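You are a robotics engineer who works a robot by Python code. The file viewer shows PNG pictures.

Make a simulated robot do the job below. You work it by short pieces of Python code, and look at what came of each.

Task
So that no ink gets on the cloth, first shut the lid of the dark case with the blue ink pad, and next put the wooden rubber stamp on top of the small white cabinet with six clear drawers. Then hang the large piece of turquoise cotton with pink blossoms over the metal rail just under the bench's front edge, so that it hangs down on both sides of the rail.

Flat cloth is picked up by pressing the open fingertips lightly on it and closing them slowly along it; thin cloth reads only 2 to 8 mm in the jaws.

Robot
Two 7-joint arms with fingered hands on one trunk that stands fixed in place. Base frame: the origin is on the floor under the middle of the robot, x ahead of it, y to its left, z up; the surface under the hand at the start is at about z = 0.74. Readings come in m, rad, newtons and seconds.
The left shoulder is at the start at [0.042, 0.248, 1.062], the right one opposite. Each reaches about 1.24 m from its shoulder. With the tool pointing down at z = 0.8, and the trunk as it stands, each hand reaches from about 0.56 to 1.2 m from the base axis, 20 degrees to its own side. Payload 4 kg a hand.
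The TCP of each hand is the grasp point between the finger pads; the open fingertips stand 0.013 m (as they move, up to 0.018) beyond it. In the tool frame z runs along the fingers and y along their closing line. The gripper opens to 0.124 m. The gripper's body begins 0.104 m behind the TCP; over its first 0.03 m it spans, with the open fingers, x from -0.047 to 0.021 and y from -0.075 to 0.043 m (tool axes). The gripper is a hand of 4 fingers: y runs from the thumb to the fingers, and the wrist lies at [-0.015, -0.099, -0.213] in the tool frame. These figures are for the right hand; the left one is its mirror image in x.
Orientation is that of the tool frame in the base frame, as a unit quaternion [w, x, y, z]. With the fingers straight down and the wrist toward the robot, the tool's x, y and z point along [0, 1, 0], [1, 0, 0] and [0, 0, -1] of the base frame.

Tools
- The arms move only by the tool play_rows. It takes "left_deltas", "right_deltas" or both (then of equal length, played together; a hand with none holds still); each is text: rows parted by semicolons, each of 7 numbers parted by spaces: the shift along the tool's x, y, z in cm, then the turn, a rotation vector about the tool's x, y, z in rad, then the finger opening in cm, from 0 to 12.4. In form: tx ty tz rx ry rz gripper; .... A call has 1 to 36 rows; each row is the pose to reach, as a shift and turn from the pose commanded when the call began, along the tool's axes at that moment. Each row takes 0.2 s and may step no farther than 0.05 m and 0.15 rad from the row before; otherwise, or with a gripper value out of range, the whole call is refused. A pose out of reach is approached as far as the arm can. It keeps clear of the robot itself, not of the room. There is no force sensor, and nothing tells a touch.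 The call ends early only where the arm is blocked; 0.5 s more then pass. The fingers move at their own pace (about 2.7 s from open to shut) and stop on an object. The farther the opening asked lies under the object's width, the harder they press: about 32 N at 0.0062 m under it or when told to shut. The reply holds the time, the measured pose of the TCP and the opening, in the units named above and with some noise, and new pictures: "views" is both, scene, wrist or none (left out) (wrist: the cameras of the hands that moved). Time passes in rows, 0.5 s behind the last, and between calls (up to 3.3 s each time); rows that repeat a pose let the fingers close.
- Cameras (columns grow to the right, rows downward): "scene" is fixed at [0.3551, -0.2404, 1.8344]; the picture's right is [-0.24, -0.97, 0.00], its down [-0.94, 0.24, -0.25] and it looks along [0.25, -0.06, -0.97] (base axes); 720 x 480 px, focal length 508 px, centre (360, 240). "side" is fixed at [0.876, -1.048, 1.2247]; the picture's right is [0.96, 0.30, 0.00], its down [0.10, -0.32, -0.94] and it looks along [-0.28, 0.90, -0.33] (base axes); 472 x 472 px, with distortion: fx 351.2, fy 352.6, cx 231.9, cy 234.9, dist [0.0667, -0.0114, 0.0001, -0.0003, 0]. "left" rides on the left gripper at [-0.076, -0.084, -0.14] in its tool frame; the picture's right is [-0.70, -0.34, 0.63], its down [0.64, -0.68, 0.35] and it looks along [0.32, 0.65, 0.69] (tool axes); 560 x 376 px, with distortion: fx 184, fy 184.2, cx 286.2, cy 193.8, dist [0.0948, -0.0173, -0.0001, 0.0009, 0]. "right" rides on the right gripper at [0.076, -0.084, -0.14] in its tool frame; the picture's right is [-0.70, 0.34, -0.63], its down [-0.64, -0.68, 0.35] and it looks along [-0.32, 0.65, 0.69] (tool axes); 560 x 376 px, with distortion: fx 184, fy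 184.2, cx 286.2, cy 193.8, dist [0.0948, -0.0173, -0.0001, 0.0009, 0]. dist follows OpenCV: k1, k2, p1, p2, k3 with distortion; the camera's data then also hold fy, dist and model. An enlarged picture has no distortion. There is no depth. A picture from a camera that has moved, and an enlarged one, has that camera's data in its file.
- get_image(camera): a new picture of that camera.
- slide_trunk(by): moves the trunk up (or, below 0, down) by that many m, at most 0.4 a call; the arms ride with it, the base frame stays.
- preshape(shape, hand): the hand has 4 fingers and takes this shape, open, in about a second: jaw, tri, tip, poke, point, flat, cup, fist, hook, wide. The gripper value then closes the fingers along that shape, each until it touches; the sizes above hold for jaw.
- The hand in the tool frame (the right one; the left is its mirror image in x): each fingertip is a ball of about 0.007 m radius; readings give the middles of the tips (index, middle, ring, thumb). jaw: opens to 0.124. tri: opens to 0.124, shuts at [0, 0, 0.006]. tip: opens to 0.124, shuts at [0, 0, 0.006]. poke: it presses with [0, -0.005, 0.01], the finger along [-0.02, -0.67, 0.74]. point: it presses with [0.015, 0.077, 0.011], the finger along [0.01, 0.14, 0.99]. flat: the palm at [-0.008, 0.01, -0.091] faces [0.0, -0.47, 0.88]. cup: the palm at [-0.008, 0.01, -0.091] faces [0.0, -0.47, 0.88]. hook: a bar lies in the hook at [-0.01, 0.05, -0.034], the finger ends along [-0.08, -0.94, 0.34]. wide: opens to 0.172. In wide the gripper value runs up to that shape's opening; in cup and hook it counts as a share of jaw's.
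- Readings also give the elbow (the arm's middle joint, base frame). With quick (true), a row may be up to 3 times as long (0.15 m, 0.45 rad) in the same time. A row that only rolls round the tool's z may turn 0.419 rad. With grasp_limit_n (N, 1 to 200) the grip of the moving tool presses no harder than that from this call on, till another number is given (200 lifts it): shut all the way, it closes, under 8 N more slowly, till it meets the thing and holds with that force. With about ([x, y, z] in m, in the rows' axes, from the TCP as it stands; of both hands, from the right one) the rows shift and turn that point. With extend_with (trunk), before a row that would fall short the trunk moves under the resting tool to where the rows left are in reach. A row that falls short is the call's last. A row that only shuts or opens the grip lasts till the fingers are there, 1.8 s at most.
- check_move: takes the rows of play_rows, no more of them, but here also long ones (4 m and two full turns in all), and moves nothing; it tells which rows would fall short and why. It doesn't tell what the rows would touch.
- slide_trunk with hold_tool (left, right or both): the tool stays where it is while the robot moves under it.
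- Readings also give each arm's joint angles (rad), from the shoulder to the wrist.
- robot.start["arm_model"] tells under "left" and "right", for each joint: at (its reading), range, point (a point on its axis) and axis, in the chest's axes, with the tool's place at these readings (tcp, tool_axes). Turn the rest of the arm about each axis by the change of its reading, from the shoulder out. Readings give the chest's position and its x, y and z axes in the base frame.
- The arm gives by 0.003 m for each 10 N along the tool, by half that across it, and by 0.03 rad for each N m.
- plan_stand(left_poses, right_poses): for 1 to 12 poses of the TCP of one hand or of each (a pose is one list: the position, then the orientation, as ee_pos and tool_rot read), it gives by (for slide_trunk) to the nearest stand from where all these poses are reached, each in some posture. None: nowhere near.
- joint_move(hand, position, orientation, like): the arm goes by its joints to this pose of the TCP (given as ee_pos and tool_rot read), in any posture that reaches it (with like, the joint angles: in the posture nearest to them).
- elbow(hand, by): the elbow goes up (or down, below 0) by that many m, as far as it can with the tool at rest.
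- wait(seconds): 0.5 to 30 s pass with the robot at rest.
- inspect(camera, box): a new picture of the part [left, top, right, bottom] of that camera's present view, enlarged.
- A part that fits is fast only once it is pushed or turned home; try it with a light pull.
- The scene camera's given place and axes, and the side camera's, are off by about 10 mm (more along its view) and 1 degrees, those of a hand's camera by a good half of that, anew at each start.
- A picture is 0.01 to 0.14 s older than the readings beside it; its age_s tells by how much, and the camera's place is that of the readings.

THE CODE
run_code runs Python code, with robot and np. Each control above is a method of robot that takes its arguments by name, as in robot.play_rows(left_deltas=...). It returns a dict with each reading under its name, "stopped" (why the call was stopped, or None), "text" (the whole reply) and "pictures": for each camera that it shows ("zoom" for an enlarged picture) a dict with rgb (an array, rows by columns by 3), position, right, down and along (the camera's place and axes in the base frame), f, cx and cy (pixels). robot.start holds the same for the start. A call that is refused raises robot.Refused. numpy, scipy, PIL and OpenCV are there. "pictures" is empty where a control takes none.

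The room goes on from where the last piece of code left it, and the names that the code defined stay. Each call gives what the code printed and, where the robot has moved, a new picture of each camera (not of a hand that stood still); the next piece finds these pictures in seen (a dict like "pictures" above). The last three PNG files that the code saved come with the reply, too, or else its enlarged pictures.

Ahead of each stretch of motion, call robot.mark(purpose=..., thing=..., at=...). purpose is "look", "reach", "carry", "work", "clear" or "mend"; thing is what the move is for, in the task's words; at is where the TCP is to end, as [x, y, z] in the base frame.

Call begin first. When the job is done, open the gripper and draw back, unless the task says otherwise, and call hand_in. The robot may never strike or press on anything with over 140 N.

Request:
begin()

```text
The code runs in /workdir/runs/start0.
time_s: 0.0
left_ee_pos: [0.8703, 0.1033, 1.0517]
left_tool_rot: [0.0, 0.707, 0.707, 0.0]
left_grip_width: 0.1235
left_shape: jaw
left_fingertips: [[-0.0081, 0.0689, 0.0042], [0.0088, 0.0684, 0.0049], [0.0258, 0.0698, -0.0006], [0.0, -0.0687, 0.0007]]
left_joint angles: [1.545, 0.424, -0.862, 1.559, 0.812, -1.772, 0.78]
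left_elbow: [0.5254, 0.4368, 0.9973]
right_ee_pos: [0.48, -0.4764, 1.0938]
right_tool_rot: [0.0, 0.707, 0.707, 0.0]
right_grip_width: 0.1239
right_shape: jaw
right_fingertips: [[0.0076, 0.069, 0.0055], [-0.0091, 0.0684, 0.0051], [-0.0264, 0.0705, -0.0007], [0.0001, -0.0698, 0.0008]]
right_joint angles: [0.445, 1.511, 0.386, 2.29, 1.545, -1.628, 0.695]
right_elbow: [0.0791, -0.7687, 1.0559]
trunk travel left (down, up): [-0.225, 0.253]
chest position: [0.0057, -0.002, 1.0668]
chest axes: [[0.9875, 0.0004, -0.1576], [0.0, 1.0, 0.0027], [0.1576, -0.0027, 0.9875]]
at 0 s; pictures: scene, right, left, side
```

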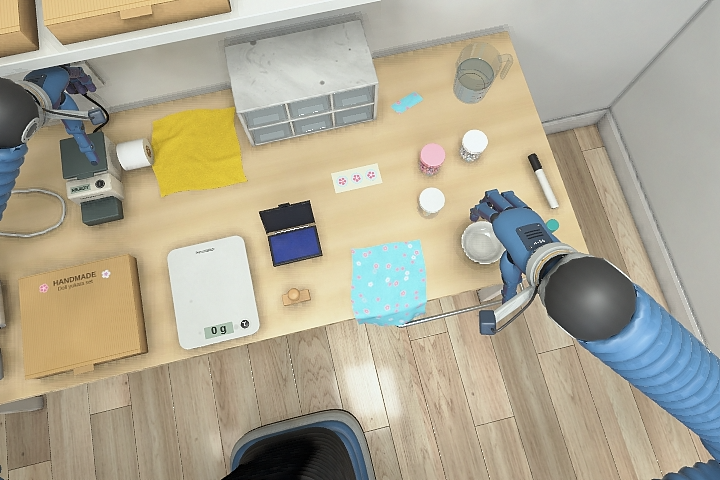

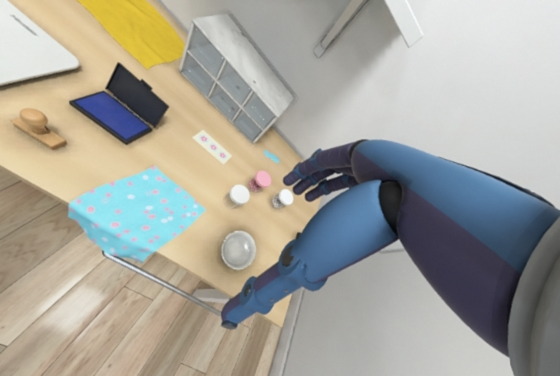

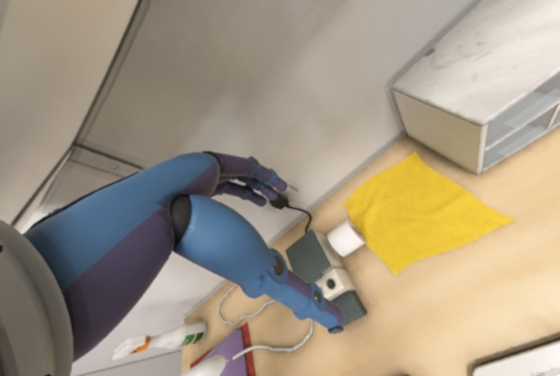

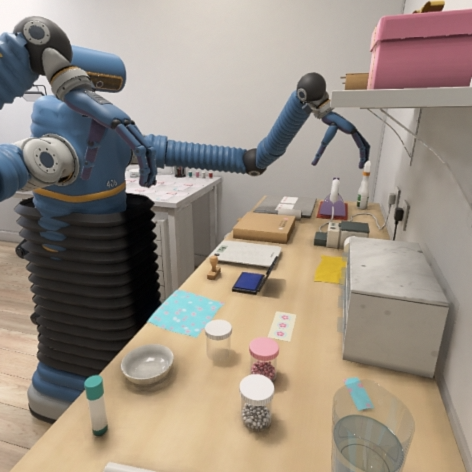

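```python
import numpy as np, json
from PIL import Image
st=robot.start
print(st.keys())
for k,v in st['pictures'].items():
    print(k,{a:(b if a!='rgb' else b.shape) for a,b in v.items()})
print(st['arm_model'])
r=robot.inspect(camera='scene',box=[240,190,360,320]); z1=r['pictures']['zoom']; print({a:(b if a!='rgb' else b.shape) for a,b in z1.items()})
r=robot.inspect(camera='scene',box=[330,220,530,350]); z2=r['pictures']['zoom']
r=robot.inspect(camera='scene',box=[210,10,400,160]); z3=r['pictures']['zoom']
```

```text
dict_keys(['stopped', 'text', 'time_s', 'left_ee_pos', 'left_tool_rot', 'left_grip_width', 'left_shape', 'left_fingertips', 'left_joint angles', 'left_elbow', 'right_ee_pos', 'right_tool_rot', 'right_grip_width', 'right_shape', 'right_fingertips', 'right_joint angles', 'right_elbow', 'trunk travel left (down, up)', 'chest position', 'chest axes', 'pictures', 'arm_model'])
scene {'position': array([ 0.3551, -0.2404,  1.8344]), 'right': array([-0.2447, -0.9696,  0.    ]), 'down': array([-0.9376,  0.2366, -0.2546]), 'along': array([ 0.2469, -0.0623, -0.967 ]), 'f': 508.0, 'cx': 360.0, 'cy': 240.0, 'age_s': 0.114, 'rgb': (480, 720, 3)}
right {'position': array([ 0.396 , -0.4013,  1.2353]), 'right': array([ 0.3369, -0.6964,  0.6337]), 'down': array([-0.6822, -0.6444, -0.3455]), 'along': array([ 0.649 , -0.316 , -0.6921]), 'f': 184.0, 'cx': 286.2, 'cy': 193.8, 'fy': 184.2, 'dist': array([ 0.0948, -0.0173, -0.0001,  0.0009,  0.    ]), 'model': 'radial', 'age_s': 0.026, 'rgb': (376, 560, 3)}
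left {'position': array([0.7861, 0.0272, 1.1934]), 'right': array([-0.3378, -0.6954, -0.6344]), 'down': array([-0.6822,  0.6453, -0.3439]), 'along': array([ 0.6484,  0.3166, -0.6923]), 'f': 184.0, 'cx': 286.2, 'cy': 193.8, 'fy': 184.2, 'dist': array([ 0.0948, -0.0173, -0.0001,  0.0009,  0.    ]), 'model': 'radial', 'age_s': 0.029, 'rgb': (376, 560, 3)}
side {'position': array([ 0.876 , -1.048 ,  1.2247]), 'right': array([0.9553, 0.2958, 0.    ]), 'down': array([ 0.0985, -0.3182, -0.9429]), 'along': array([-0.2789,  0.9007, -0.3331]), 'f': 351.2, 'cx': 231.9, 'cy': 234.9, 'fy': 352.6, 'dist': array([ 0.0667, -0.0114,  0.0001, -0.0003,  0.    ]), 'model': 'radial', 'age_s': 0.066, 'rgb': (472, 472, 3)}
{'left': {'at': [1.54409, 0.42394, -0.86272, 1.5584, 0.81175, -1.77186, 0.77929], 'range': [[-1.15192, 2.96706], [-0.40143, 2.56563], [-2.56563, 2.56563], [0.03491, 2.51327], [-2.86234, 2.86234], [-2.00713, 2.00713], [-3.00197, 3.00197]], 'point': [[0.0348, 0.1656, 0.001], [0.0348, 0.2509, 0.0008], [0.177, 0.315, -0.0025], [0.5207, 0.4393, 0.0133], [0.6058, 0.3493, 0.1113], [0.716, 0.1255, 0.3218], [0.7557, 0.1253, 0.2838]], 'axis': [[-0.0004, -1.0, 0.0027], [0.022, 0.0027, 0.9998], [-0.9115, -0.4109, 0.0212], [0.2504, -0.5949, -0.7638], [-0.3376, 0.6857, -0.6448], [-0.486, -0.7137, -0.5045], [-0.7224, 0.0032, 0.6914]], 'slides': [False, False, False, False, False, False, False], 'tcp': [0.848, 0.1096, 0.1274], 'tool_axes': [[0.0, 1.0, -0.0046], [0.987, 0.0007, 0.1609], [0.1609, -0.0046, -0.987]]}, 'right': {'at': [0.44419, 1.51128, 0.38519, 2.28935, 1.54444, -1.62787, 0.69499], 'range': [[-1.15192, 2.96706], [-0.40143, 2.56563], [-2.56563, 2.56563], [0.03491, 2.51327], [-2.86234, 2.86234], [-2.00713, 2.00713], [-3.00197, 3.00197]], 'point': [[0.0347, -0.1599, 0.0018], [0.0346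, -0.2452, 0.0021], [0.0386, -0.4009, -0.0059], [0.0724, -0.7651, 0.0026], [0.1644, -0.6945, 0.1098], [0.3241, -0.485, 0.3026], [0.3638, -0.4853, 0.2646]], 'axis': [[-0.0004, -1.0, 0.0027], [-0.9009, -0.0008, -0.434], [0.0254, -0.9984, -0.051], [-0.74, -0.0531, 0.6705], [0.4892, 0.6417, 0.5907], [0.442, -0.7662, 0.4664], [0.7228, -0.0037, -0.6911]], 'slides': [False, False, False, False, False, False, False], 'tcp': [0.4563, -0.471, 0.1081], 'tool_axes': [[0.0008, 1.0, -0.0046], [0.9869, 0.0, 0.1613], [0.1613, -0.0046, -0.9869]]}}
{'position': array([ 0.3551, -0.2404,  1.8344]), 'right': array([-0.2447, -0.9696,  0.    ]), 'down': array([-0.9376,  0.2366, -0.2546]), 'along': array([ 0.2469, -0.0623, -0.967 ]), 'f': 1875.9, 'cx': 581.5, 'cy': 184.6, 'age_s': 0.114, 'rgb': (480, 720, 3)}
at 0 s; pictures: 002_zoom.png, 003_zoom.png, 004_zoom.png
```

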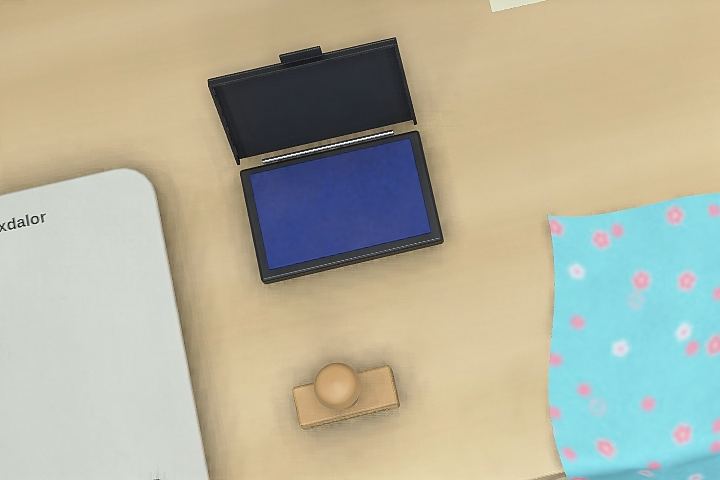

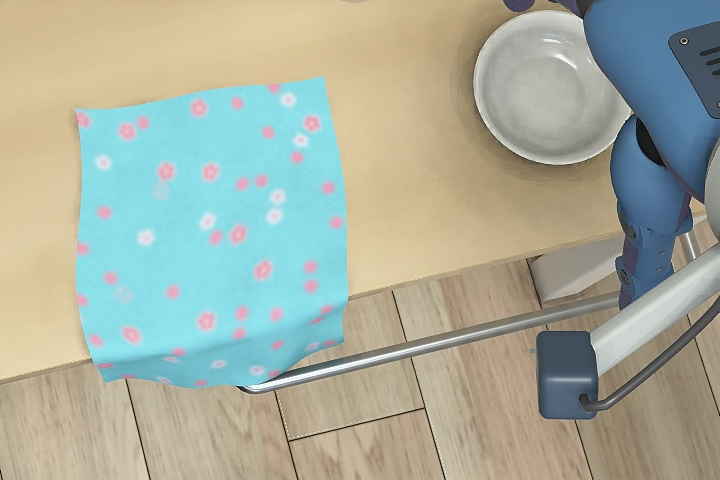

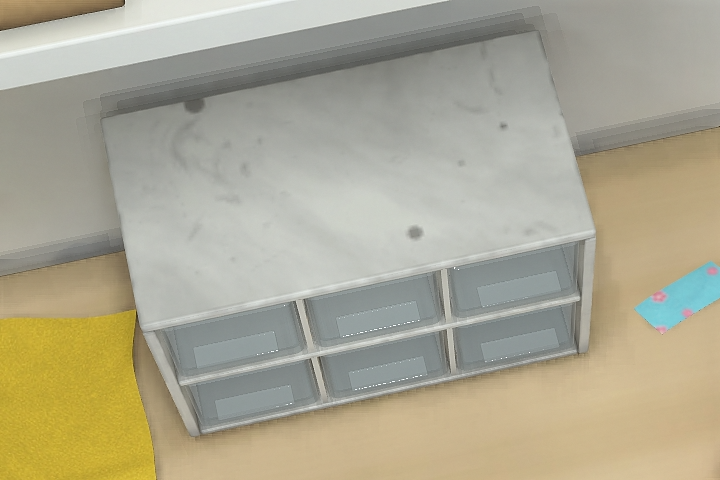

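```python
r=robot.inspect(camera='side',box=[195,235,295,315]); s1=r['pictures']['zoom']; print({a:(b if a!='rgb' else b.shape) for a,b in s1.items()})
r=robot.inspect(camera='right',box=[0,50,200,170]); r1=r['pictures']['zoom']; print({a:(b if a!='rgb' else b.shape) for a,b in r1.items()})
r=robot.inspect(camera='right',box=[50,160,270,340]); r2=r['pictures']['zoom']; print({a:(b if a!='rgb' else b.shape) for a,b in r2.items()})
```

```text
{'position': array([ 0.876 , -1.048 ,  1.2247]), 'right': array([0.9553, 0.2958, 0.    ]), 'down': array([ 0.0985, -0.3182, -0.9429]), 'along': array([-0.2789,  0.9007, -0.3331]), 'f': 1659.3, 'cx': 174.2, 'cy': 47.8, 'age_s': 0.066, 'rgb': (472, 472, 3)}
{'position': array([ 0.396 , -0.4013,  1.2353]), 'right': array([ 0.3369, -0.6964,  0.6337]), 'down': array([-0.6822, -0.6444, -0.3455]), 'along': array([ 0.649 , -0.316 , -0.6921]), 'f': 588.4, 'cx': 820.4, 'cy': 438.4, 'age_s': 0.026, 'rgb': (375, 560, 3)}
{'position': array([ 0.396 , -0.4013,  1.2353]), 'right': array([ 0.3369, -0.6964,  0.6337]), 'down': array([-0.6822, -0.6444, -0.3455]), 'along': array([ 0.649 , -0.316 , -0.6921]), 'f': 399.6, 'cx': 530.8, 'cy': 72.9, 'age_s': 0.026, 'rgb': (375, 560, 3)}
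at 0 s; pictures: 005_zoom.png, 006_zoom.png, 007_zoom.png
```

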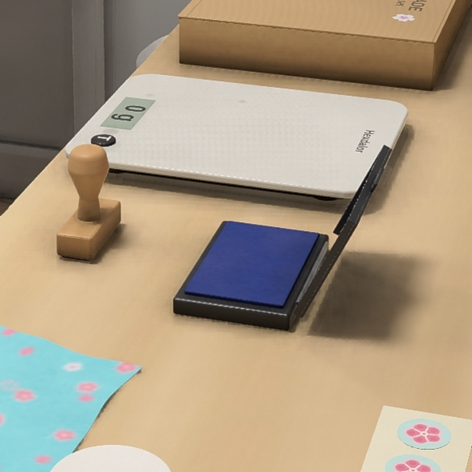

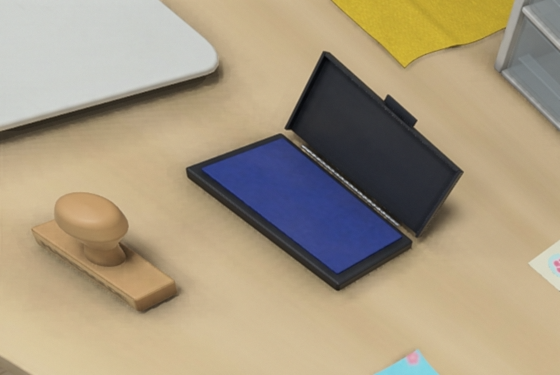

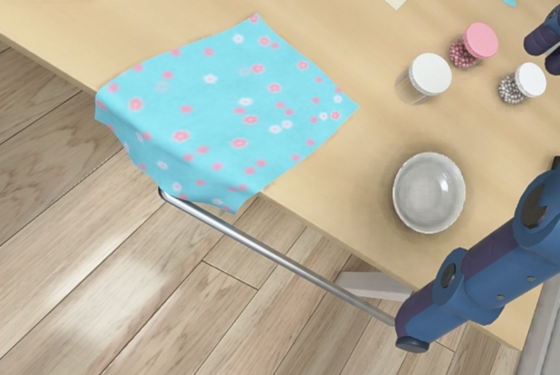

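```python
import cv2
def ray(c,u,v):
    if 'dist' in c and c.get('dist') is not None:
        K=np.array([[c['f'],0,c['cx']],[0,c.get('fy',c['f']),c['cy']],[0,0,1]])
        x,y=cv2.undistortPoints(np.array([[[u,v]]],float),K,np.array(c['dist']))[0,0]
    else:
        x=(u-c['cx'])/c['f'];y=(v-c['cy'])/c['f']
    d=np.array(c['along'])+x*np.array(c['right'])+y*np.array(c['down'])
    return np.array(c['position']),d/np.linalg.norm(d)
def onz(c,u,v,z):
    o,d=ray(c,u,v); return o+d*(z-o[2])/d[2]
def tri(*obs):
    A=np.zeros((3,3));b=np.zeros(3);rs=[ray(*o) for o in obs]
    for o,d in rs:
        M=np.eye(3)-np.outer(d,d);A+=M;b+=M@o
    p=np.linalg.solve(A,b)
    return p.round(4),[round(float(np.linalg.norm(np.cross(p-o,d))),4) for o,d in rs]
def proj(c,p):
    q=np.array(p)-c['position'];x=q@c['right']/(q@c['along']);y=q@c['down']/(q@c['along'])
    if c.get('dist') is not None:
        k=c['dist'];r2=x*x+y*y;s=1+k[0]*r2+k[1]*r2*r2
        x,y=x*s+2*k[2]*x*y+k[3]*(r2+2*x*x),y*s+k[2]*(r2+2*y*y)+2*k[3]*x*y
    return np.array([c['cx']+c['f']*x,c['cy']+c.get('fy',c['f'])*y])
print('lid top left',tri((z1,209,80),(s1,385,146),(r1,325,52)))
print('lid top right',tri((z1,396,38),(r1,463,172)))
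print('base FL top',tri((z1,261,279),(s1,223,221),(r1,187,167)))
print('base FR top',tri((z1,443,238),(s1,173,298),(r1,338,279)))
print('base BR top',tri((z1,420,131),(s1,290,315),(r1,411,241)))
print('base BL top',tri((z1,240,170),(s1,328,235),(r1,283,134)))
print('knob ctr',tri((z1,337,385),(s1,88,163),(r1,92,217)))
print('stamp FR top',tri((z1,399,402),(s1,57,234),(r1,137,301)))
print('stamp BR top',tri((z1,391,365),(s1,90,238),(r1,175,281)))
print('cloth BL',tri((z2,75,108),(s1,141,368),(r2,256,13)))
print('cloth BR',tri((z2,324,77),(r2,360,105)))
print('cloth FL',tri((z2,105,382),(r2,95,120)))
print('cloth FR',tri((z2,344,342),(r2,235,213)))
print('rail L bend',tri((z2,250,388),(r2,163,194)))
for u,v in [(0,381),(350,296),(600,238)]:
    print('edge',onz(z2,u,v,0.74))
for u,v in [(0,38),(270,198),(500,335)]:
    print('edge r',onz(r2,u,v,0.74))
r=robot.inspect(camera='side',box=[320,220,472,400]); s2=r['pictures']['zoom']
r=robot.inspect(camera='side',box=[60,270,240,450]); s3=r['pictures']['zoom']
r=robot.inspect(camera='right',box=[160,0,320,160]); r3=r['pictures']['zoom']
```

```text
lid top left (array([ 0.7229, -0.1191,  0.8315]), [0.0025, 0.0003, 0.0027])
lid top right (array([ 0.7203, -0.2266,  0.836 ]), [0.0029, 0.0029])
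base FL top (array([ 0.622 , -0.1178,  0.7673]), [0.0049, 0.0014, 0.0057])
base FR top (array([ 0.6214, -0.2236,  0.7679]), [0.0054, 0.0026, 0.0069])
base BR top (array([ 0.6885, -0.2244,  0.7661]), [0.005, 0.0017, 0.0037])
base BL top (array([ 0.6895, -0.1188,  0.7669]), [0.0046, 0.0001, 0.0047])
knob ctr (array([ 0.5436, -0.1513,  0.8113]), [0.0054, 0.0016, 0.0064])
stamp FR top (array([ 0.5325, -0.1796,  0.7738]), [0.0055, 0.0014, 0.0064])
stamp BR top (array([ 0.5541, -0.1796,  0.7745]), [0.0053, 0.0014, 0.0062])
cloth BL (array([ 0.6217, -0.2865,  0.7559]), [0.0045, 0.0016, 0.0052])
cloth BR (array([ 0.5871, -0.4294,  0.8122]), [0.0021, 0.0021])
cloth FL (array([ 0.4633, -0.2654,  0.7126]), [0.0066, 0.0066])
cloth FR (array([ 0.4491, -0.4087,  0.75  ]), [0.008, 0.008])
rail L bend (array([ 0.4395, -0.3505,  0.705 ]), [0.0073, 0.0073])
edge [ 0.47007561 -0.20336641  0.74      ]
edge [ 0.46787053 -0.41859242  0.74      ]
edge [ 0.46468141 -0.57496216  0.74      ]
edge r [ 0.48199321 -0.18214731  0.74      ]
edge r [ 0.48395307 -0.42710063  0.74      ]
edge r [ 0.48587736 -0.75195057  0.74      ]
at 0 s; pictures: 008_zoom.png, 009_zoom.png, 010_zoom.png
```

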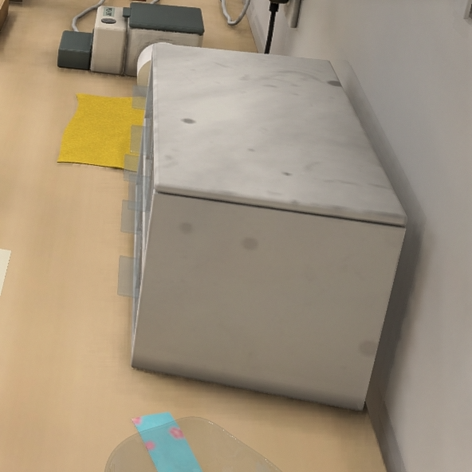

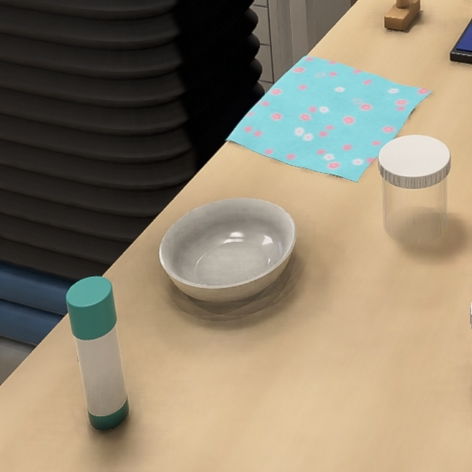

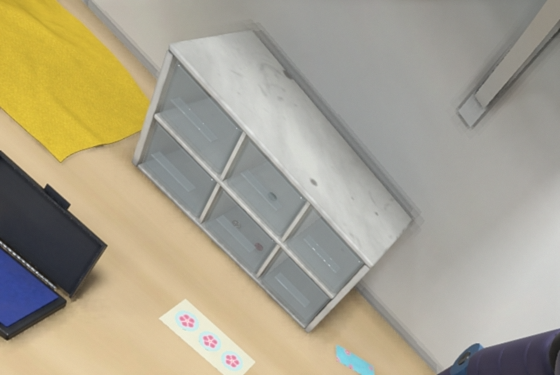

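```python
from scipy.spatial.transform import Rotation as Rot
def Rq(q): return Rot.from_quat([q[1],q[2],q[3],q[0]]).as_matrix()
def tips(r,h):
    R=Rq(r[h+'_tool_rot']); return np.array(r[h+'_ee_pos'])+np.array(r[h+'_fingertips'])@R.T
def draw(c,pts,name,scale=1,col=(255,0,0)):
    im=np.ascontiguousarray(c['rgb']).copy()
    if scale!=1: im=cv2.resize(im,None,fx=scale,fy=scale,interpolation=cv2.INTER_CUBIC)
    for i,p in enumerate(pts):
        u,v=(proj(c,p)+0.5)*scale-0.5
        if abs(u)<1e4 and abs(v)<1e4:
            cv2.circle(im,(int(round(u)),int(round(v))),3,col,1); cv2.putText(im,str(i),(int(u)+4,int(v)-4),0,0.4,col,1)
    if name: Image.fromarray(im).save(name)
    return im
P=st['pictures']
for h in ('left','right'):
    for cam in ('scene','side',h):
        print(h,cam,[proj(P[cam],p).round(1).tolist() for p in tips(st,h)])
a1=robot.inspect(camera='side',box=[100,120,190,210])['pictures']['zoom']
a2=robot.inspect(camera='side',box=[295,100,385,190])['pictures']['zoom']
a3=robot.inspect(camera='scene',box=[440,180,590,330])['pictures']['zoom']
a4=robot.inspect(camera='scene',box=[20,60,170,180])['pictures']['zoom']
im=np.hstack([draw(a1,tips(st,'right'),None),draw(a2,tips(st,'left'),None)]);Image.fromarray(im).save('a12.png')
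draw(a3,tips(st,'right'),'a3.png');draw(a4,tips(st,'left'),'a4.png');
```

```text
left scene [[90.9, 86.1], [81.4, 88.7], [69.8, 88.4], [94.4, 157.3]]
left side [[364.0, 171.5], [363.5, 170.9], [364.1, 168.2], [317.2, 168.2]]
left left [[280.9, 185.2], [272.0, 194.7], [259.4, 201.2], [332.8, 320.4]]
right scene [[472.8, 210.3], [483.3, 208.0], [494.5, 202.9], [506.7, 295.4]]
right side [[156.3, 187.6], [151.5, 189.2], [147.4, 188.0], [89.5, 181.2]]
right right [[290.7, 185.4], [300.1, 194.6], [313.1, 200.8], [237.8, 322.2]]
at 0 s; pictures: a12.png, a3.png, a4.png
```

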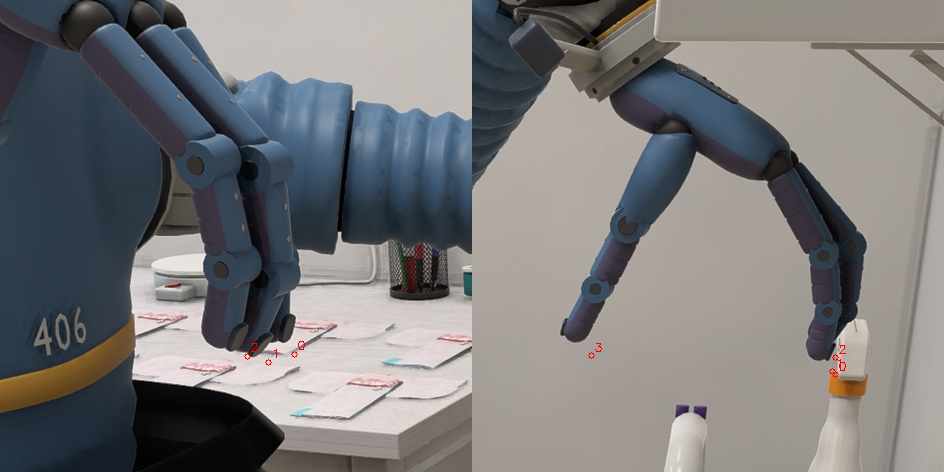

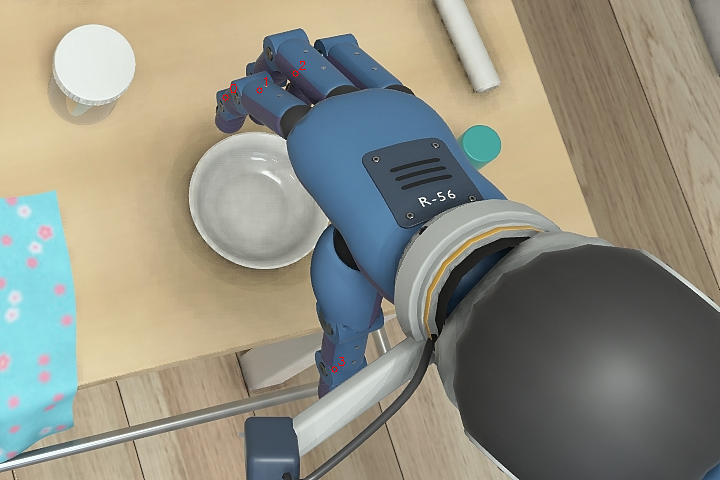

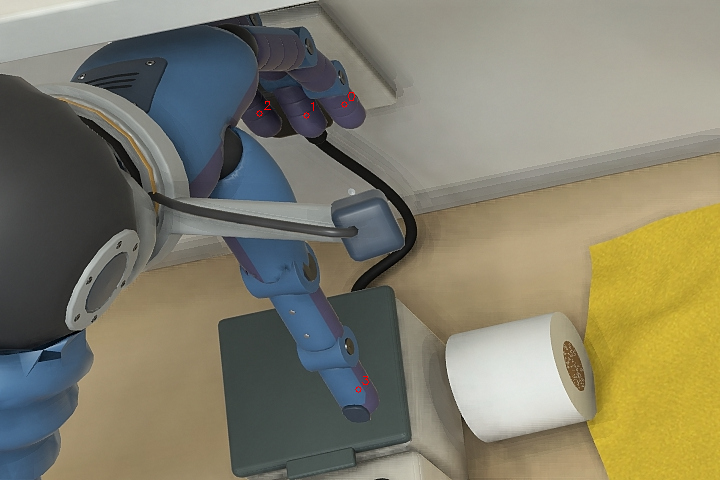

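```python
b1=robot.inspect(camera='right',box=[200,150,380,340])['pictures']['zoom']
b2=robot.inspect(camera='left',box=[220,150,400,340])['pictures']['zoom']
b3=robot.inspect(camera='left',box=[330,60,560,290])['pictures']['zoom']
b4=robot.inspect(camera='scene',box=[130,90,290,210])['pictures']['zoom']
b5=robot.inspect(camera='scene',box=[320,80,520,230])['pictures']['zoom']
b6=robot.inspect(camera='side',box=[190,290,380,472])['pictures']['zoom']
b7=robot.inspect(camera='right',box=[170,110,320,230])['pictures']['zoom']
Image.fromarray(np.hstack([draw(b1,tips(st,'right'),None),draw(b2,tips(st,'left'),None)])).save('b12.png')
def pad(a,h): return np.pad(a,((0,h-a.shape[0]),(0,0),(0,0)))
Image.fromarray(np.hstack([b4['rgb'],pad(b3['rgb'],480)])).save('b43.png')
Image.fromarray(np.hstack([b5['rgb'],pad(b6['rgb'],480),pad(b7['rgb'],480)])).save('b567.png')
```

```text
at 0 s; pictures: b12.png, b43.png, b567.png
```

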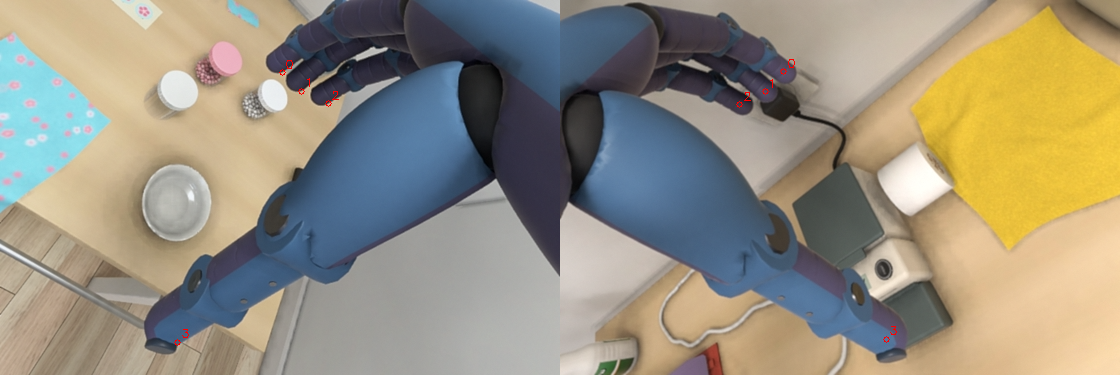

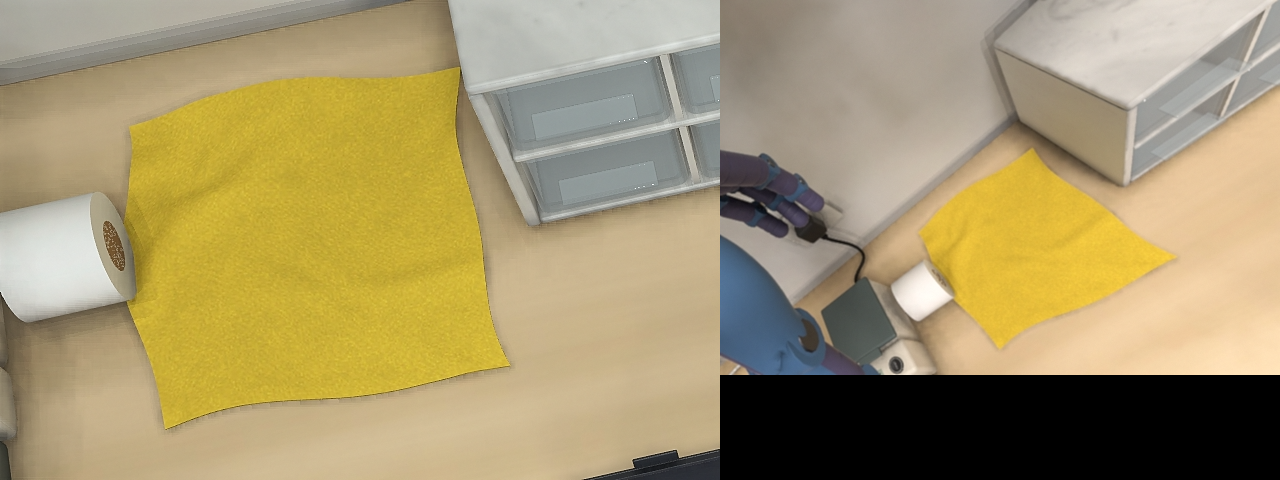

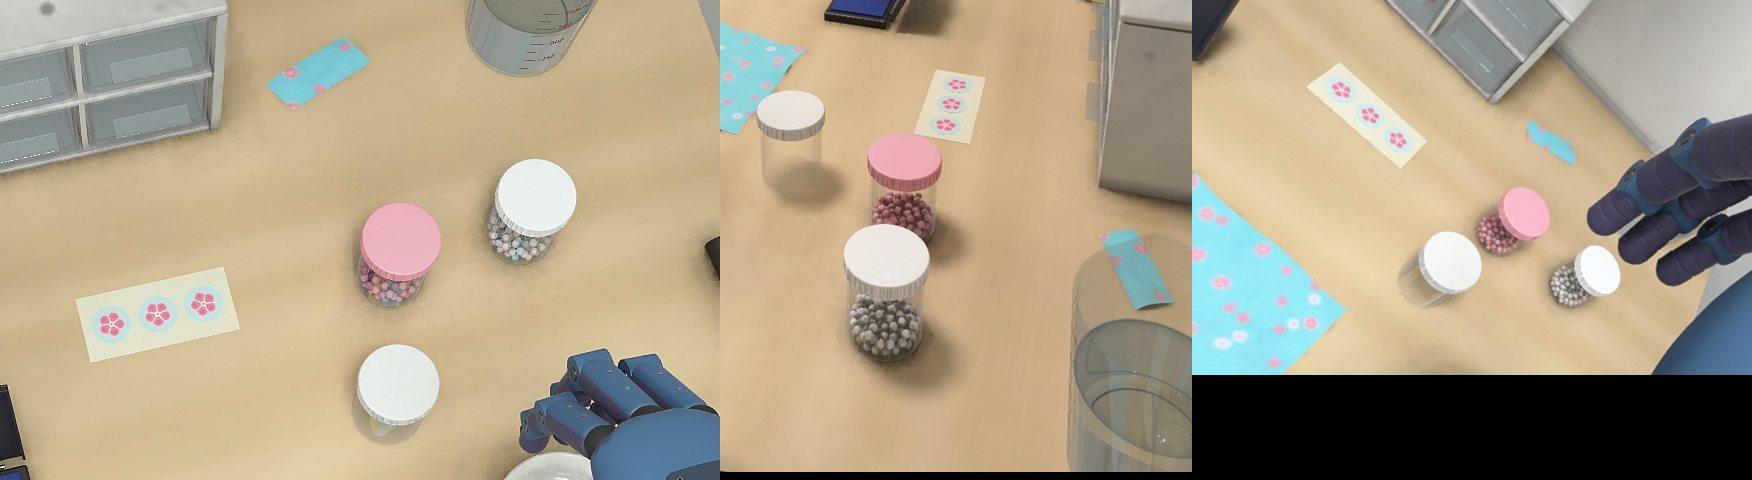

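```python
from scipy.optimize import least_squares
for c in (z1,z2,z3,a3,a4,b4,b5): c['cam']='scene'
for c in (s1,s2,s3,a1,a2,b6): c['cam']='side'
for c in (r1,r2,r3,b1,b7): c['cam']='right'
for c in (b2,b3): c['cam']='left'
CAMS=['scene','side','right','left']
CORR={k:np.zeros(6) for k in CAMS}
def cor(c,cam=None,C=None):
    C=C or CORR; cam=cam or c['cam']; x=C[cam]
    R=np.array([c['right'],c['down'],c['along']]).T
    R2=R@Rot.from_rotvec(x[3:]).as_matrix()
    d=dict(c); d['position']=np.array(c['position'])+R@x[:3]; d['right'],d['down'],d['along']=R2.T; d['cam']=cam
    return d
LM={
'lidTL':[(z1,209,80),(s1,385,146),(r1,325,52)],
'lidTR':[(z1,396,38),(r1,463,172)],
'bFL':[(z1,261,279),(s1,223,221),(r1,187,167)],
'bFR':[(z1,443,238),(s1,173,298),(r1,338,279)],
'bBR':[(z1,420,131),(s1,290,315),(r1,411,241)],
'bBL':[(z1,240,170),(s1,328,235),(r1,283,134)],
'knob':[(z1,337,385),(s1,88,163),(r1,92,217)],
'stFR':[(z1,399,402),(s1,57,234),(r1,137,301)],
'stBR':[(z1,391,365),(s1,90,238),(r1,175,281)],
'clBL':[(z2,75,108),(s1,141,368),(r2,256,13),(s3,432,91)],
'clBR':[(z2,324,77),(r2,360,105),(s3,358,181),(b7,154,313)],
'cabFL':[(z3,142,329),(s2,153,44),(r3,170,45),(b3,409,109)],
'cabFR':[(z3,596,235),(s2,155,190),(r3,371,265)],
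'cabBL':[(z3,103,118),(s2,330,60),(r3,254,30),(b3,274,46)],
'cabBR':[(z3,539,31),(s2,406,219),(r3,413,219)],
'cabFRb':[(z3,590,352),(s2,132,366),(r3,308,332)],
'cabFLb':[(z3,194,436),(r3,135,163),(b3,405,186)],
'spot':[(z3,415,233),(s2,188,121),(r3,314,182)],
'yFR':[(b4,509,366),(r3,61,161),(s2,58,162),(b3,457,257)],
'yFL':[(b4,165,429),(b3,281,349),(s2,77,94)],
'yBL':[(b4,130,127),(b3,198,231)],
'yBR':[(b4,461,67),(b3,312,148)],
'f1':[(b5,112,324),(b6,237,84.5),(b7,149,90)],
'f2':[(b5,157.5,314),(b6,232,104),(b7,177.5,115)],
'f3':[(b5,203.5,304),(b6,226,125),(b7,205.5,139)],
'jar1':[(b5,398,383),(b6,71,109),(b7,259,261)],
'jar2':[(b5,401.5,239),(b6,185,157),(b7,333,212)],
'jar3':[(b5,536.5,195),(b6,167,255),(b7,407,270)],
'glue':[(a3,482,143),(s3,89,292)],
}
TR=tips(st,'right');TL=tips(st,'left')
KN=[(a4,351,114,TL[0]),(a4,311,122,TL[1]),(a4,265,121,TL[2]),(a4,362,404,TL[3]),(a3,229,121,TR[0]),
(a1,216,334,TR[2]),(a2,105,329,TL[3]),(a2,347,346,TL[0]),
(b1,279,61,TR[0]),(b1,298,80,TR[1]),(b1,323,94,TR[2]),(b1,163,332,TR[3]),
(b2,224,71,TL[0]),(b2,205,90,TL[1]),(b2,181,103,TL[2]),(b2,329,339,TL[3])]
FLAT=['f1','f2','f3']; FLAT2=['yFR','yFL','yBL','yBR','clBR','clBL']
def BA(verbose=True):
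    names=list(LM)
    X0=np.concatenate([np.concatenate([CORR[k] for k in CAMS]),[0.74]]+[tri(*[(cor(c),u,v) for c,u,v in LM[n]])[0] for n in names])
    def res(X):
        C={k:X[6*i:6*i+6] for i,k in enumerate(CAMS)}; zt=X[24]; pts=X[25:].reshape(-1,3); out=[]
        cache={}
        def cc(c):
            if id(c) not in cache: cache[id(c)]=cor(c,C=C)
            return cache[id(c)]
        for n,p in zip(names,pts):
            for c,u,v in LM[n]:
                out+=list((proj(cc(c),p)-[u,v])/1.5)
            if n in FLAT: out.append((p[2]-zt-0.0005)/0.0005)
            if n in FLAT2: out.append((p[2]-zt-0.002)/0.002)
        for c,u,v,p in KN:
            d=np.linalg.norm(p-c['position']); s=max(2,c['f']*0.0018/d)
            out+=list((proj(cc(c),p)-[u,v])/s)
        for k in CAMS:
            s=1 if k in('scene','side') else 0.55
            out+=list(C[k][:3]/(np.array([.007,.007,.012])*s))+list(C[k][3:]/(0.012*s))
        out.append((zt-0.74)/0.01)
        return np.array(out)
    S=least_squares(res,X0,loss='soft_l1',x_scale=0.01)
    X=S.x
    for i,k in enumerate(CAMS): CORR[k]=X[6*i:6*i+6].copy()
    W={n:p for n,p in zip(names,X[25:].reshape(-1,3))}
    if verbose:
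        print('cost',S.cost,'table z',X[24],'sd',np.sqrt(np.linalg.inv(S.jac.T@S.jac)[24,24]))
        for k in CAMS: print(k,CORR[k].round(4))
        for n in names: print(n,W[n].round(4),[round(float(np.linalg.norm(proj(cor(c),W[n])-[u,v])),1) for c,u,v in LM[n]])
        print([ (proj(cor(c),p)-[u,v]).round(1).tolist() for c,u,v,p in KN])
    return W,X[24]
W,ZT=BA()
```

```text
cost 29.920123696163536 table z 0.7397623642251757 sd 0.0017803605402857386
scene [-0.0002 -0.0045  0.0053  0.005  -0.0018 -0.0093]
side [ 0.0061  0.0011  0.0013 -0.0126  0.0034  0.0031]
right [ 0.0046  0.0048  0.0018 -0.0009 -0.0074 -0.003 ]
left [-0.0008 -0.     -0.0018  0.0006 -0.0019  0.0003]
lidTL [ 0.7328 -0.115   0.816 ] [3.6, 1.2, 0.9]
lidTR [ 0.7354 -0.2237  0.814 ] [0.0, 0.0]
bFL [ 0.6306 -0.1144  0.7504] [1.0, 1.4, 0.4]
bFR [ 0.6296 -0.223   0.7518] [0.5, 1.0, 4.5]
bBR [ 0.698  -0.2232  0.751 ] [1.9, 2.3, 1.3]
bBL [ 0.699  -0.1153  0.7504] [1.4, 0.7, 1.2]
knob [ 0.5509 -0.1489  0.7956] [0.6, 0.2, 0.5]
stFR [ 0.5395 -0.178   0.758 ] [0.2, 0.7, 0.9]
stBR [ 0.5615 -0.1779  0.7587] [0.1, 0.3, 0.2]
clBL [ 0.6305 -0.287   0.7417] [0.8, 0.5, 0.7, 0.5]
clBR [ 0.6143 -0.4409  0.7416] [0.5, 1.4, 1.3, 3.2]
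cabFL [ 0.9244 -0.1203  0.8964] [0.4, 1.0, 1.1, 1.3]
cabFR [ 0.9235 -0.4186  0.8941] [0.3, 0.8, 2.9]
cabBL [ 1.0825 -0.1223  0.8983] [0.6, 0.6, 1.4, 4.7]
cabBR [ 1.0808 -0.4186  0.8976] [0.3, 0.3, 1.9]
cabFRb [ 0.9225 -0.4188  0.7413] [1.3, 0.8, 1.6]
cabFLb [ 0.9245 -0.1223  0.7408] [0.6, 1.1, 0.0]
spot [ 0.9492 -0.3044  0.8995] [0.2, 0.2, 0.2]
yFR [ 0.8409 -0.0932  0.7412] [0.8, 0.7, 0.9, 0.5]
yFL [0.8488 0.1032 0.7414] [0.9, 2.3, 0.6]
yBL [1.0419 0.0975 0.7419] [0.5, 2.2]
yBR [ 1.0348 -0.0994  0.7417] [0.0, 0.1]
f1 [ 0.7896 -0.3049  0.7403] [0.7, 0.5, 0.4]
f2 [ 0.7898 -0.3385  0.7403] [0.3, 0.1, 0.4]
f3 [ 0.7898 -0.3724  0.7403] [0.4, 0.2, 0.4]
jar1 [ 0.6787 -0.4772  0.8045] [0.4, 0.6, 1.0]
jar2 [ 0.7791 -0.508   0.8031] [0.7, 0.4, 1.3]
jar3 [ 0.7888 -0.6076  0.8035] [0.5, 0.3, 1.0]
glue [ 0.5587 -0.6973  0.8345] [0.6, 0.6]
[[-1.4, -1.4], [0.4, 0.6], [-0.4, 0.1], [-2.2, -5.5], [2.6, -3.9], [3.3, -4.7], [-2.6, -1.4], [-1.0, 0.3], [-2.0, 2.4], [-1.5, 2.5], [0.5, 1.4], [2.0, -2.0], [1.4, 0.9], [2.3, 1.3], [0.8, 1.6], [-1.0, -3.0]]
at 0 s; pictures: none, as the robot has not moved
```

```python
c1=robot.inspect(camera='scene',box=[345,280,445,345])['pictures']['zoom'];c1['cam']='scene'
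c2=robot.inspect(camera='right',box=[60,190,180,290])['pictures']['zoom'];c2['cam']='right'
c3=robot.inspect(camera='right',box=[160,260,290,345])['pictures']['zoom'];c3['cam']='right'
```

```text
at 0 s; pictures: 022_zoom.png, 023_zoom.png, 024_zoom.png
```

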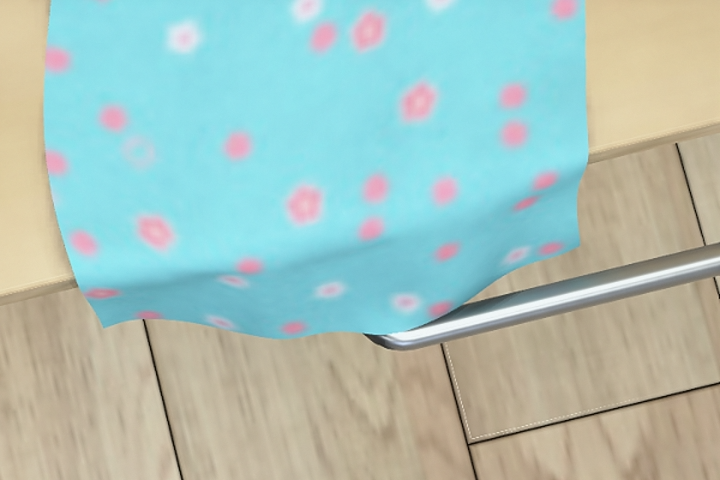

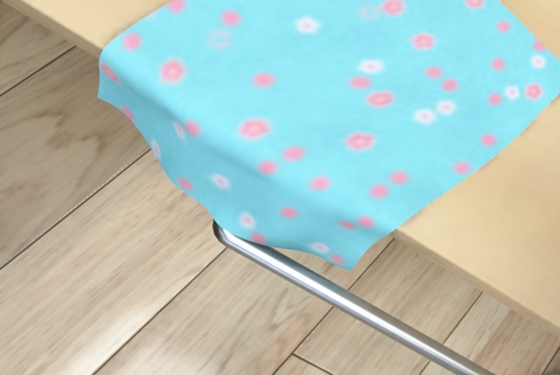

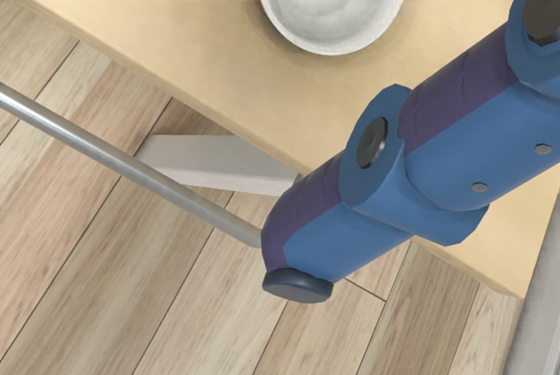

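```python
d1=robot.inspect(camera='side',box=[310,0,472,180])['pictures']['zoom'];d1['cam']='side'
d2=robot.inspect(camera='right',box=[290,0,450,100])['pictures']['zoom'];d2['cam']='right'
d3=robot.inspect(camera='scene',box=[200,0,420,100])['pictures']['zoom'];d3['cam']='scene'
```

```text
at 0 s; pictures: 025_zoom.png, 026_zoom.png, 027_zoom.png
```

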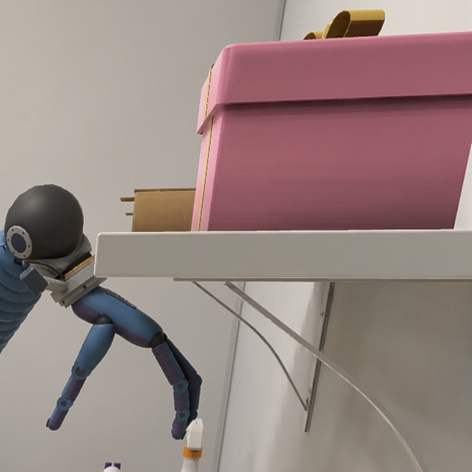

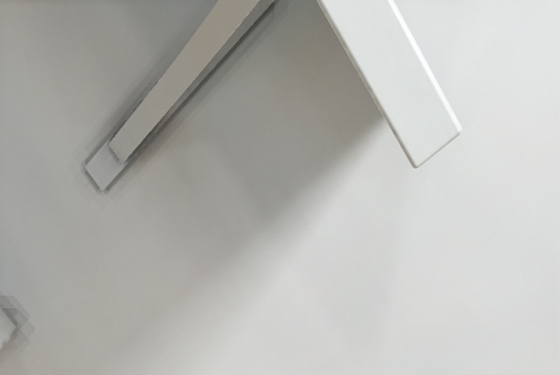

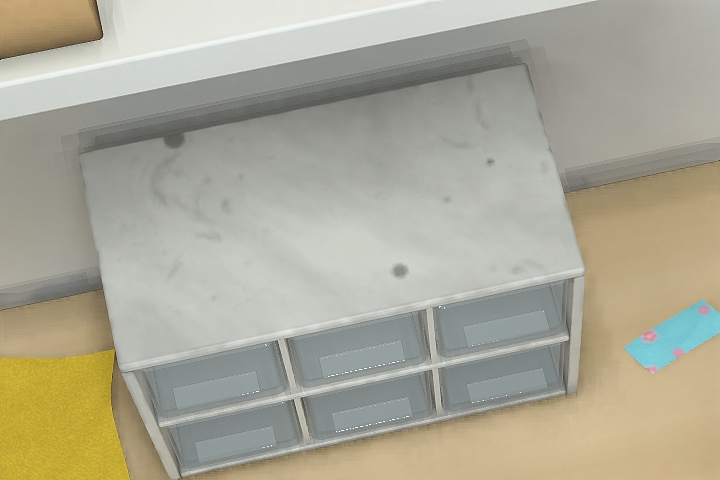

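```python
def T(*obs): return tri(*[(cor(c),u,v) for c,u,v in obs])
def OZ(c,u,v,z): return onz(cor(c),u,v,z).round(4)
print('shelf corner low',T((d1,94,277),(d2,415,168)),'top',T((d1,97,233),(d2,462,131)))
p=T((d1,94,277),(d2,415,168))[0]
print('shelf edge scene',OZ(d3,0,120,p[2]),OZ(d3,590,0,p[2]))
print('bracket low',T((d2,102,191),(d1,306,431)))
print('edge scene',[OZ(c1,u,v,0.74) for u,v in [(0,297),(590,155),(719,123)]])
print('edge scene low',[OZ(c1,u,v,0.715) for u,v in [(0,305),(590,164),(719,131)]])
print('edge right',[OZ(c3,u,v,0.74) for u,v in [(40,5),(525,296)]])
print('rail bend',T((c1,392,342),(c2,221,233)))
print('FL',T((c1,104,328),(c2,97,99)),'FR',T((c1,580,245),(c2,353,270)))
print('flowers',T((c1,405,302),(c2,247,220)),T((c1,331,290),(c2,220,181)),T((c1,517,256),(c2,320,247)),T((c1,293,328),(c2,185,185)),T((c1,305,205),(c2,255,129)))
for z in (0.66,0.68,0.70,0.72):
    print(z,[OZ(c1,u,v,z) for u,v in [(480,317),(719,259)]],[OZ(z2,u,v,z) for u,v in [(600,306)]],[OZ(c2,u,v,z) for u,v in [(300,277),(470,368)]],[OZ(c3,u,v,z) for u,v in [(5,98),(255,236)]])
print('right standoff',[OZ(a3,u,v,0.69) for u,v in [(378,330),(386,352)]])
```

```text
shelf corner low (array([ 0.8585, -0.4983,  1.2174]), [0.0004, 0.0004]) top (array([ 0.8582, -0.4986,  1.2385]), [0.0008, 0.0008])
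shelf edge scene [ 0.8598 -0.1325  1.2174] [ 0.8595 -0.3928  1.2174]
bracket low (array([ 0.9813, -0.3911,  1.0955]), [0.0323, 0.0323])
edge scene [array([ 0.4802, -0.2384,  0.74  ]), array([ 0.4798, -0.4196,  0.74  ]), array([ 0.4799, -0.4597,  0.74  ])]
edge scene low [array([ 0.4806, -0.2378,  0.715 ]), array([ 0.4798, -0.4229,  0.715 ]), array([ 0.4803, -0.4641,  0.715 ])]
edge right [array([ 0.4799, -0.4531,  0.74  ]), array([ 0.4821, -0.7968,  0.74  ])]
rail bend (array([ 0.4447, -0.3537,  0.6802]), [0.0002, 0.0002])
FL (array([ 0.4676, -0.2671,  0.6985]), [0.0005, 0.0005]) FR (array([ 0.4602, -0.4188,  0.6799]), [0.0005, 0.0005])
flowers (array([ 0.4544, -0.3593,  0.6943]), [0.0001, 0.0001]) (array([ 0.4621, -0.337 ,  0.7072]), [0.0, 0.0]) (array([ 0.4602, -0.3967,  0.6947]), [0.0004, 0.0004]) (array([ 0.4551, -0.3242,  0.6878]), [0.0002, 0.0002]) (array([ 0.4859, -0.3333,  0.7373]), [0.0002, 0.0002])
0.66 [array([ 0.447 , -0.3848,  0.66  ]), array([ 0.4468, -0.4636,  0.66  ])] [array([ 0.4447, -0.5874,  0.66  ])] [array([ 0.4468, -0.3995,  0.66  ]), array([ 0.4488, -0.5137,  0.66  ])] [array([ 0.447 , -0.4773,  0.66  ]), array([ 0.448 , -0.6477,  0.66  ])]
0.68 [array([ 0.4455, -0.3824,  0.68  ]), array([ 0.4453, -0.4598,  0.68  ])] [array([ 0.4433, -0.5815,  0.68  ])] [array([ 0.445 , -0.3998,  0.68  ]), array([ 0.447, -0.51 ,  0.68 ])] [array([ 0.4452, -0.4749,  0.68  ]), array([ 0.4462, -0.6393,  0.68  ])]
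0.7 [array([ 0.444 , -0.3799,  0.7   ]), array([ 0.4438, -0.4561,  0.7   ])] [array([ 0.4418, -0.5756,  0.7   ])] [array([ 0.4432, -0.4001,  0.7   ]), array([ 0.4451, -0.5063,  0.7   ])] [array([ 0.4434, -0.4725,  0.7   ]), array([ 0.4444, -0.631 ,  0.7   ])]
0.72 [array([ 0.4426, -0.3775,  0.72  ]), array([ 0.4424, -0.4523,  0.72  ])] [array([ 0.4404, -0.5697,  0.72  ])] [array([ 0.4414, -0.4004,  0.72  ]), array([ 0.4433, -0.5027,  0.72  ])] [array([ 0.4416, -0.4701,  0.72  ]), array([ 0.4425, -0.6227,  0.72  ])]
right standoff [array([ 0.4737, -0.6455,  0.69  ]), array([ 0.4574, -0.646 ,  0.69  ])]
at 0 s; pictures: none, as the robot has not moved
```

```python
from scipy.interpolate import PchipInterpolator, CubicSpline
R0=np.array([[0,1,0],[1,0,0],[0,0,-1.]]).T
def ori(yaw,tilt=0,roll=0):
    return Rot.from_euler('z',yaw,degrees=True).as_matrix()@Rot.from_euler('y',-tilt,degrees=True).as_matrix()@Rot.from_euler('x',roll,degrees=True).as_matrix()@R0
def quat(R):
    q=Rot.from_matrix(R).as_quat(); return [float(q[3]),float(q[0]),float(q[1]),float(q[2])]
# state: x y z yaw tilt roll grip(cm)
CUR=np.array([0.48,-0.4764,1.0938,0,0,0,12.4])
LAST=st
def rows_of(S,base=None):
    base=CUR if base is None else base
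    Rb=ori(*base[3:6]);out=[]
    for s in S:
        t=Rb.T@(s[:3]-base[:3])*100; rv=Rot.from_matrix(Rb.T@ori(*s[3:6])).as_rotvec()
        out.append(' '.join(f'{v:.3f}' for v in t)+' '+' '.join(f'{v:.4f}' for v in rv)+f' {s[6]:.2f}')
    return '; '.join(out)
def path(wps,step=0.035,rstep=0.11,ease=(True,True),start=None,n=None):
    A=np.array([CUR if start is None else start]+[np.array(w,float) for w in wps])
    seg=[max(np.linalg.norm(b[:3]-a[:3])/step,Rot.from_matrix(ori(*a[3:6]).T@ori(*b[3:6])).magnitude()/rstep,1e-3) for a,b in zip(A[:-1],A[1:])]
    s=np.concatenate([[0],np.cumsum(seg)]);f=PchipInterpolator(s,A)
    ss=np.linspace(0,s[-1],400);D=f(ss)
    dl=[max(np.linalg.norm(b[:3]-a[:3])/step,Rot.from_matrix(ori(*a[3:6]).T@ori(*b[3:6])).magnitude()/rstep,1e-6) for a,b in zip(D[:-1],D[1:])]
    L=np.concatenate([[0],np.cumsum(dl)])
    N=n or int(np.ceil(L[-1]+1.0*ease[0]+1.5*ease[1]))
    v=np.ones(N)
    if ease[0] and N>2: v[0]*=0.35; v[1]*=0.75
    if ease[1] and N>3: v[-1]*=0.2; v[-2]*=0.5; v[-3]*=0.8
    u=np.cumsum(v)/v.sum()*L[-1]
    return f(np.interp(u,L,ss))
def show(r):
    print('t',r['time_s'],'stopped',r['stopped'],'pos',r['right_ee_pos'],'rot',r['right_tool_rot'],'w',r['right_grip_width'])
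    print(' tips',tips(r,'right').round(4).tolist(),'elbow',r['right_elbow'],'q',r['right_joint angles'],'chest',r['chest position'],'left',r['left_ee_pos'])
def play(S,**kw):
    global CUR,LAST
    r=robot.play_rows(right_deltas=rows_of(S),**kw)
    CUR=np.array(S[-1],float).copy();LAST=r;show(r)
    e=np.linalg.norm(np.array(r['right_ee_pos'])-CUR[:3]);a=Rot.from_matrix(ori(*CUR[3:6]).T@Rq(r['right_tool_rot'])).magnitude()
    print(' err',round(e,4),round(a,3))
    if r['stopped'] or e>0.006: print(r['text'])
    return r
def check(S,base=None):
    r=robot.check_move(right_deltas=rows_of([np.array(s,float) for s in S],base)); print(r['text']); return r
check([[0.70,-0.22,0.93,70,0,0,6],[0.775,-0.17,0.81,90,0,0,6],[0.66,-0.17,0.772,90,0,0,6],[0.60,-0.16,0.85,80,15,0,6],[0.551,-0.149,0.80,75,20,0,6],[0.6,-0.17,0.9,60,20,0,2],[0.85,-0.25,0.99,30,20,0,2],[0.985,-0.27,0.955,20,20,0,2],[0.85,-0.3,1.0,20,20,0,5],[0.6,-0.365,0.757,0,0,0,5],[0.55,-0.45,0.9,0,0,0,0],[0.465,-0.5,0.9,0,0,0,0],[0.465,-0.5,0.78,0,0,0,0],[0.38,-0.5,0.68,0,0,0,0]])
```

```text
every row is in reach
right fingertips at the last pose, as now bent (base frame): [[0.448, -0.492, 0.677], [0.448, -0.509, 0.677], [0.449, -0.526, 0.682], [0.31, -0.5, 0.681]]
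at 0 s; pictures: scene, side
```

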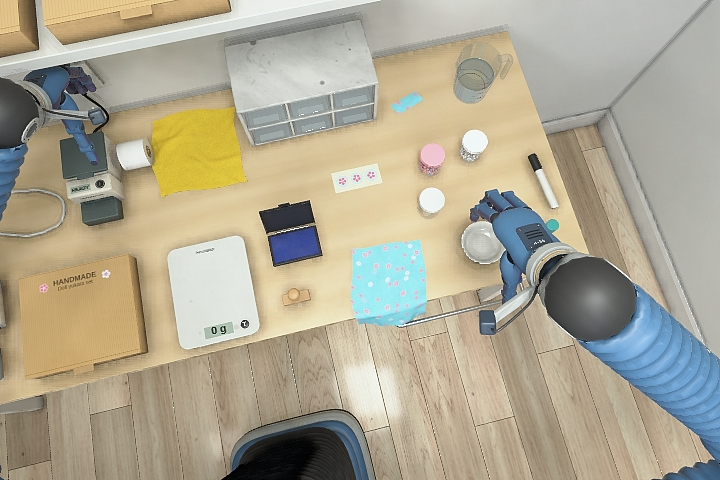

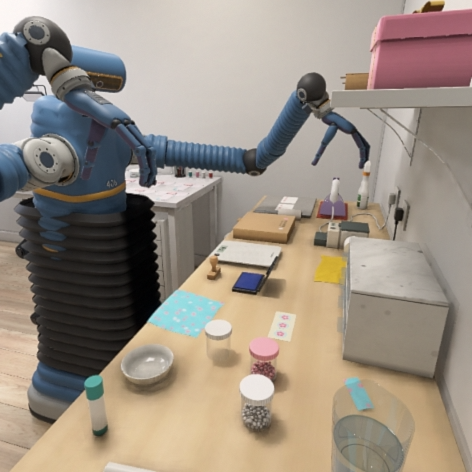

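```python
robot.mark(purpose='reach',thing='lid of the dark case with the blue ink pad',at=[0.772,-0.17,0.812])
S=path([[0.68,-0.26,0.97,58,0,0,7],[0.762,-0.18,0.875,86,0,0,5.2],[0.772,-0.17,0.812,90,0,0,5.2]],step=0.04,rstep=0.125)
print(len(S))
r=play(S)
print(r['right_fingertips'])
e1=robot.inspect(camera='side',box=[205,215,325,315])['pictures']['zoom'];e1['cam']='side'
```

```text
17
t 4.7 stopped None pos [0.7703, -0.1701, 0.8132] rot [-0.001, 0.0, 1.0, 0.0] w 0.0512
 tips [[0.7619, -0.1373, 0.8082], [0.7792, -0.1364, 0.8084], [0.7953, -0.136, 0.8137], [0.77, -0.2034, 0.8062]] elbow [0.4339, -0.5723, 1.1739] q [-1.093, 2.409, 1.042, 1.634, 2.388, -0.852, -1.077] chest [0.0089, -0.0012, 1.0645] left [0.8703, 0.103, 1.0517]
 err 0.0021 0.002
[[0.0084, 0.0328, 0.005], [-0.0089, 0.0337, 0.0048], [-0.025, 0.0341, -0.0006], [0.0003, -0.0333, 0.007]]
at 5 s; pictures: scene, right, side, 031_zoom.png
```

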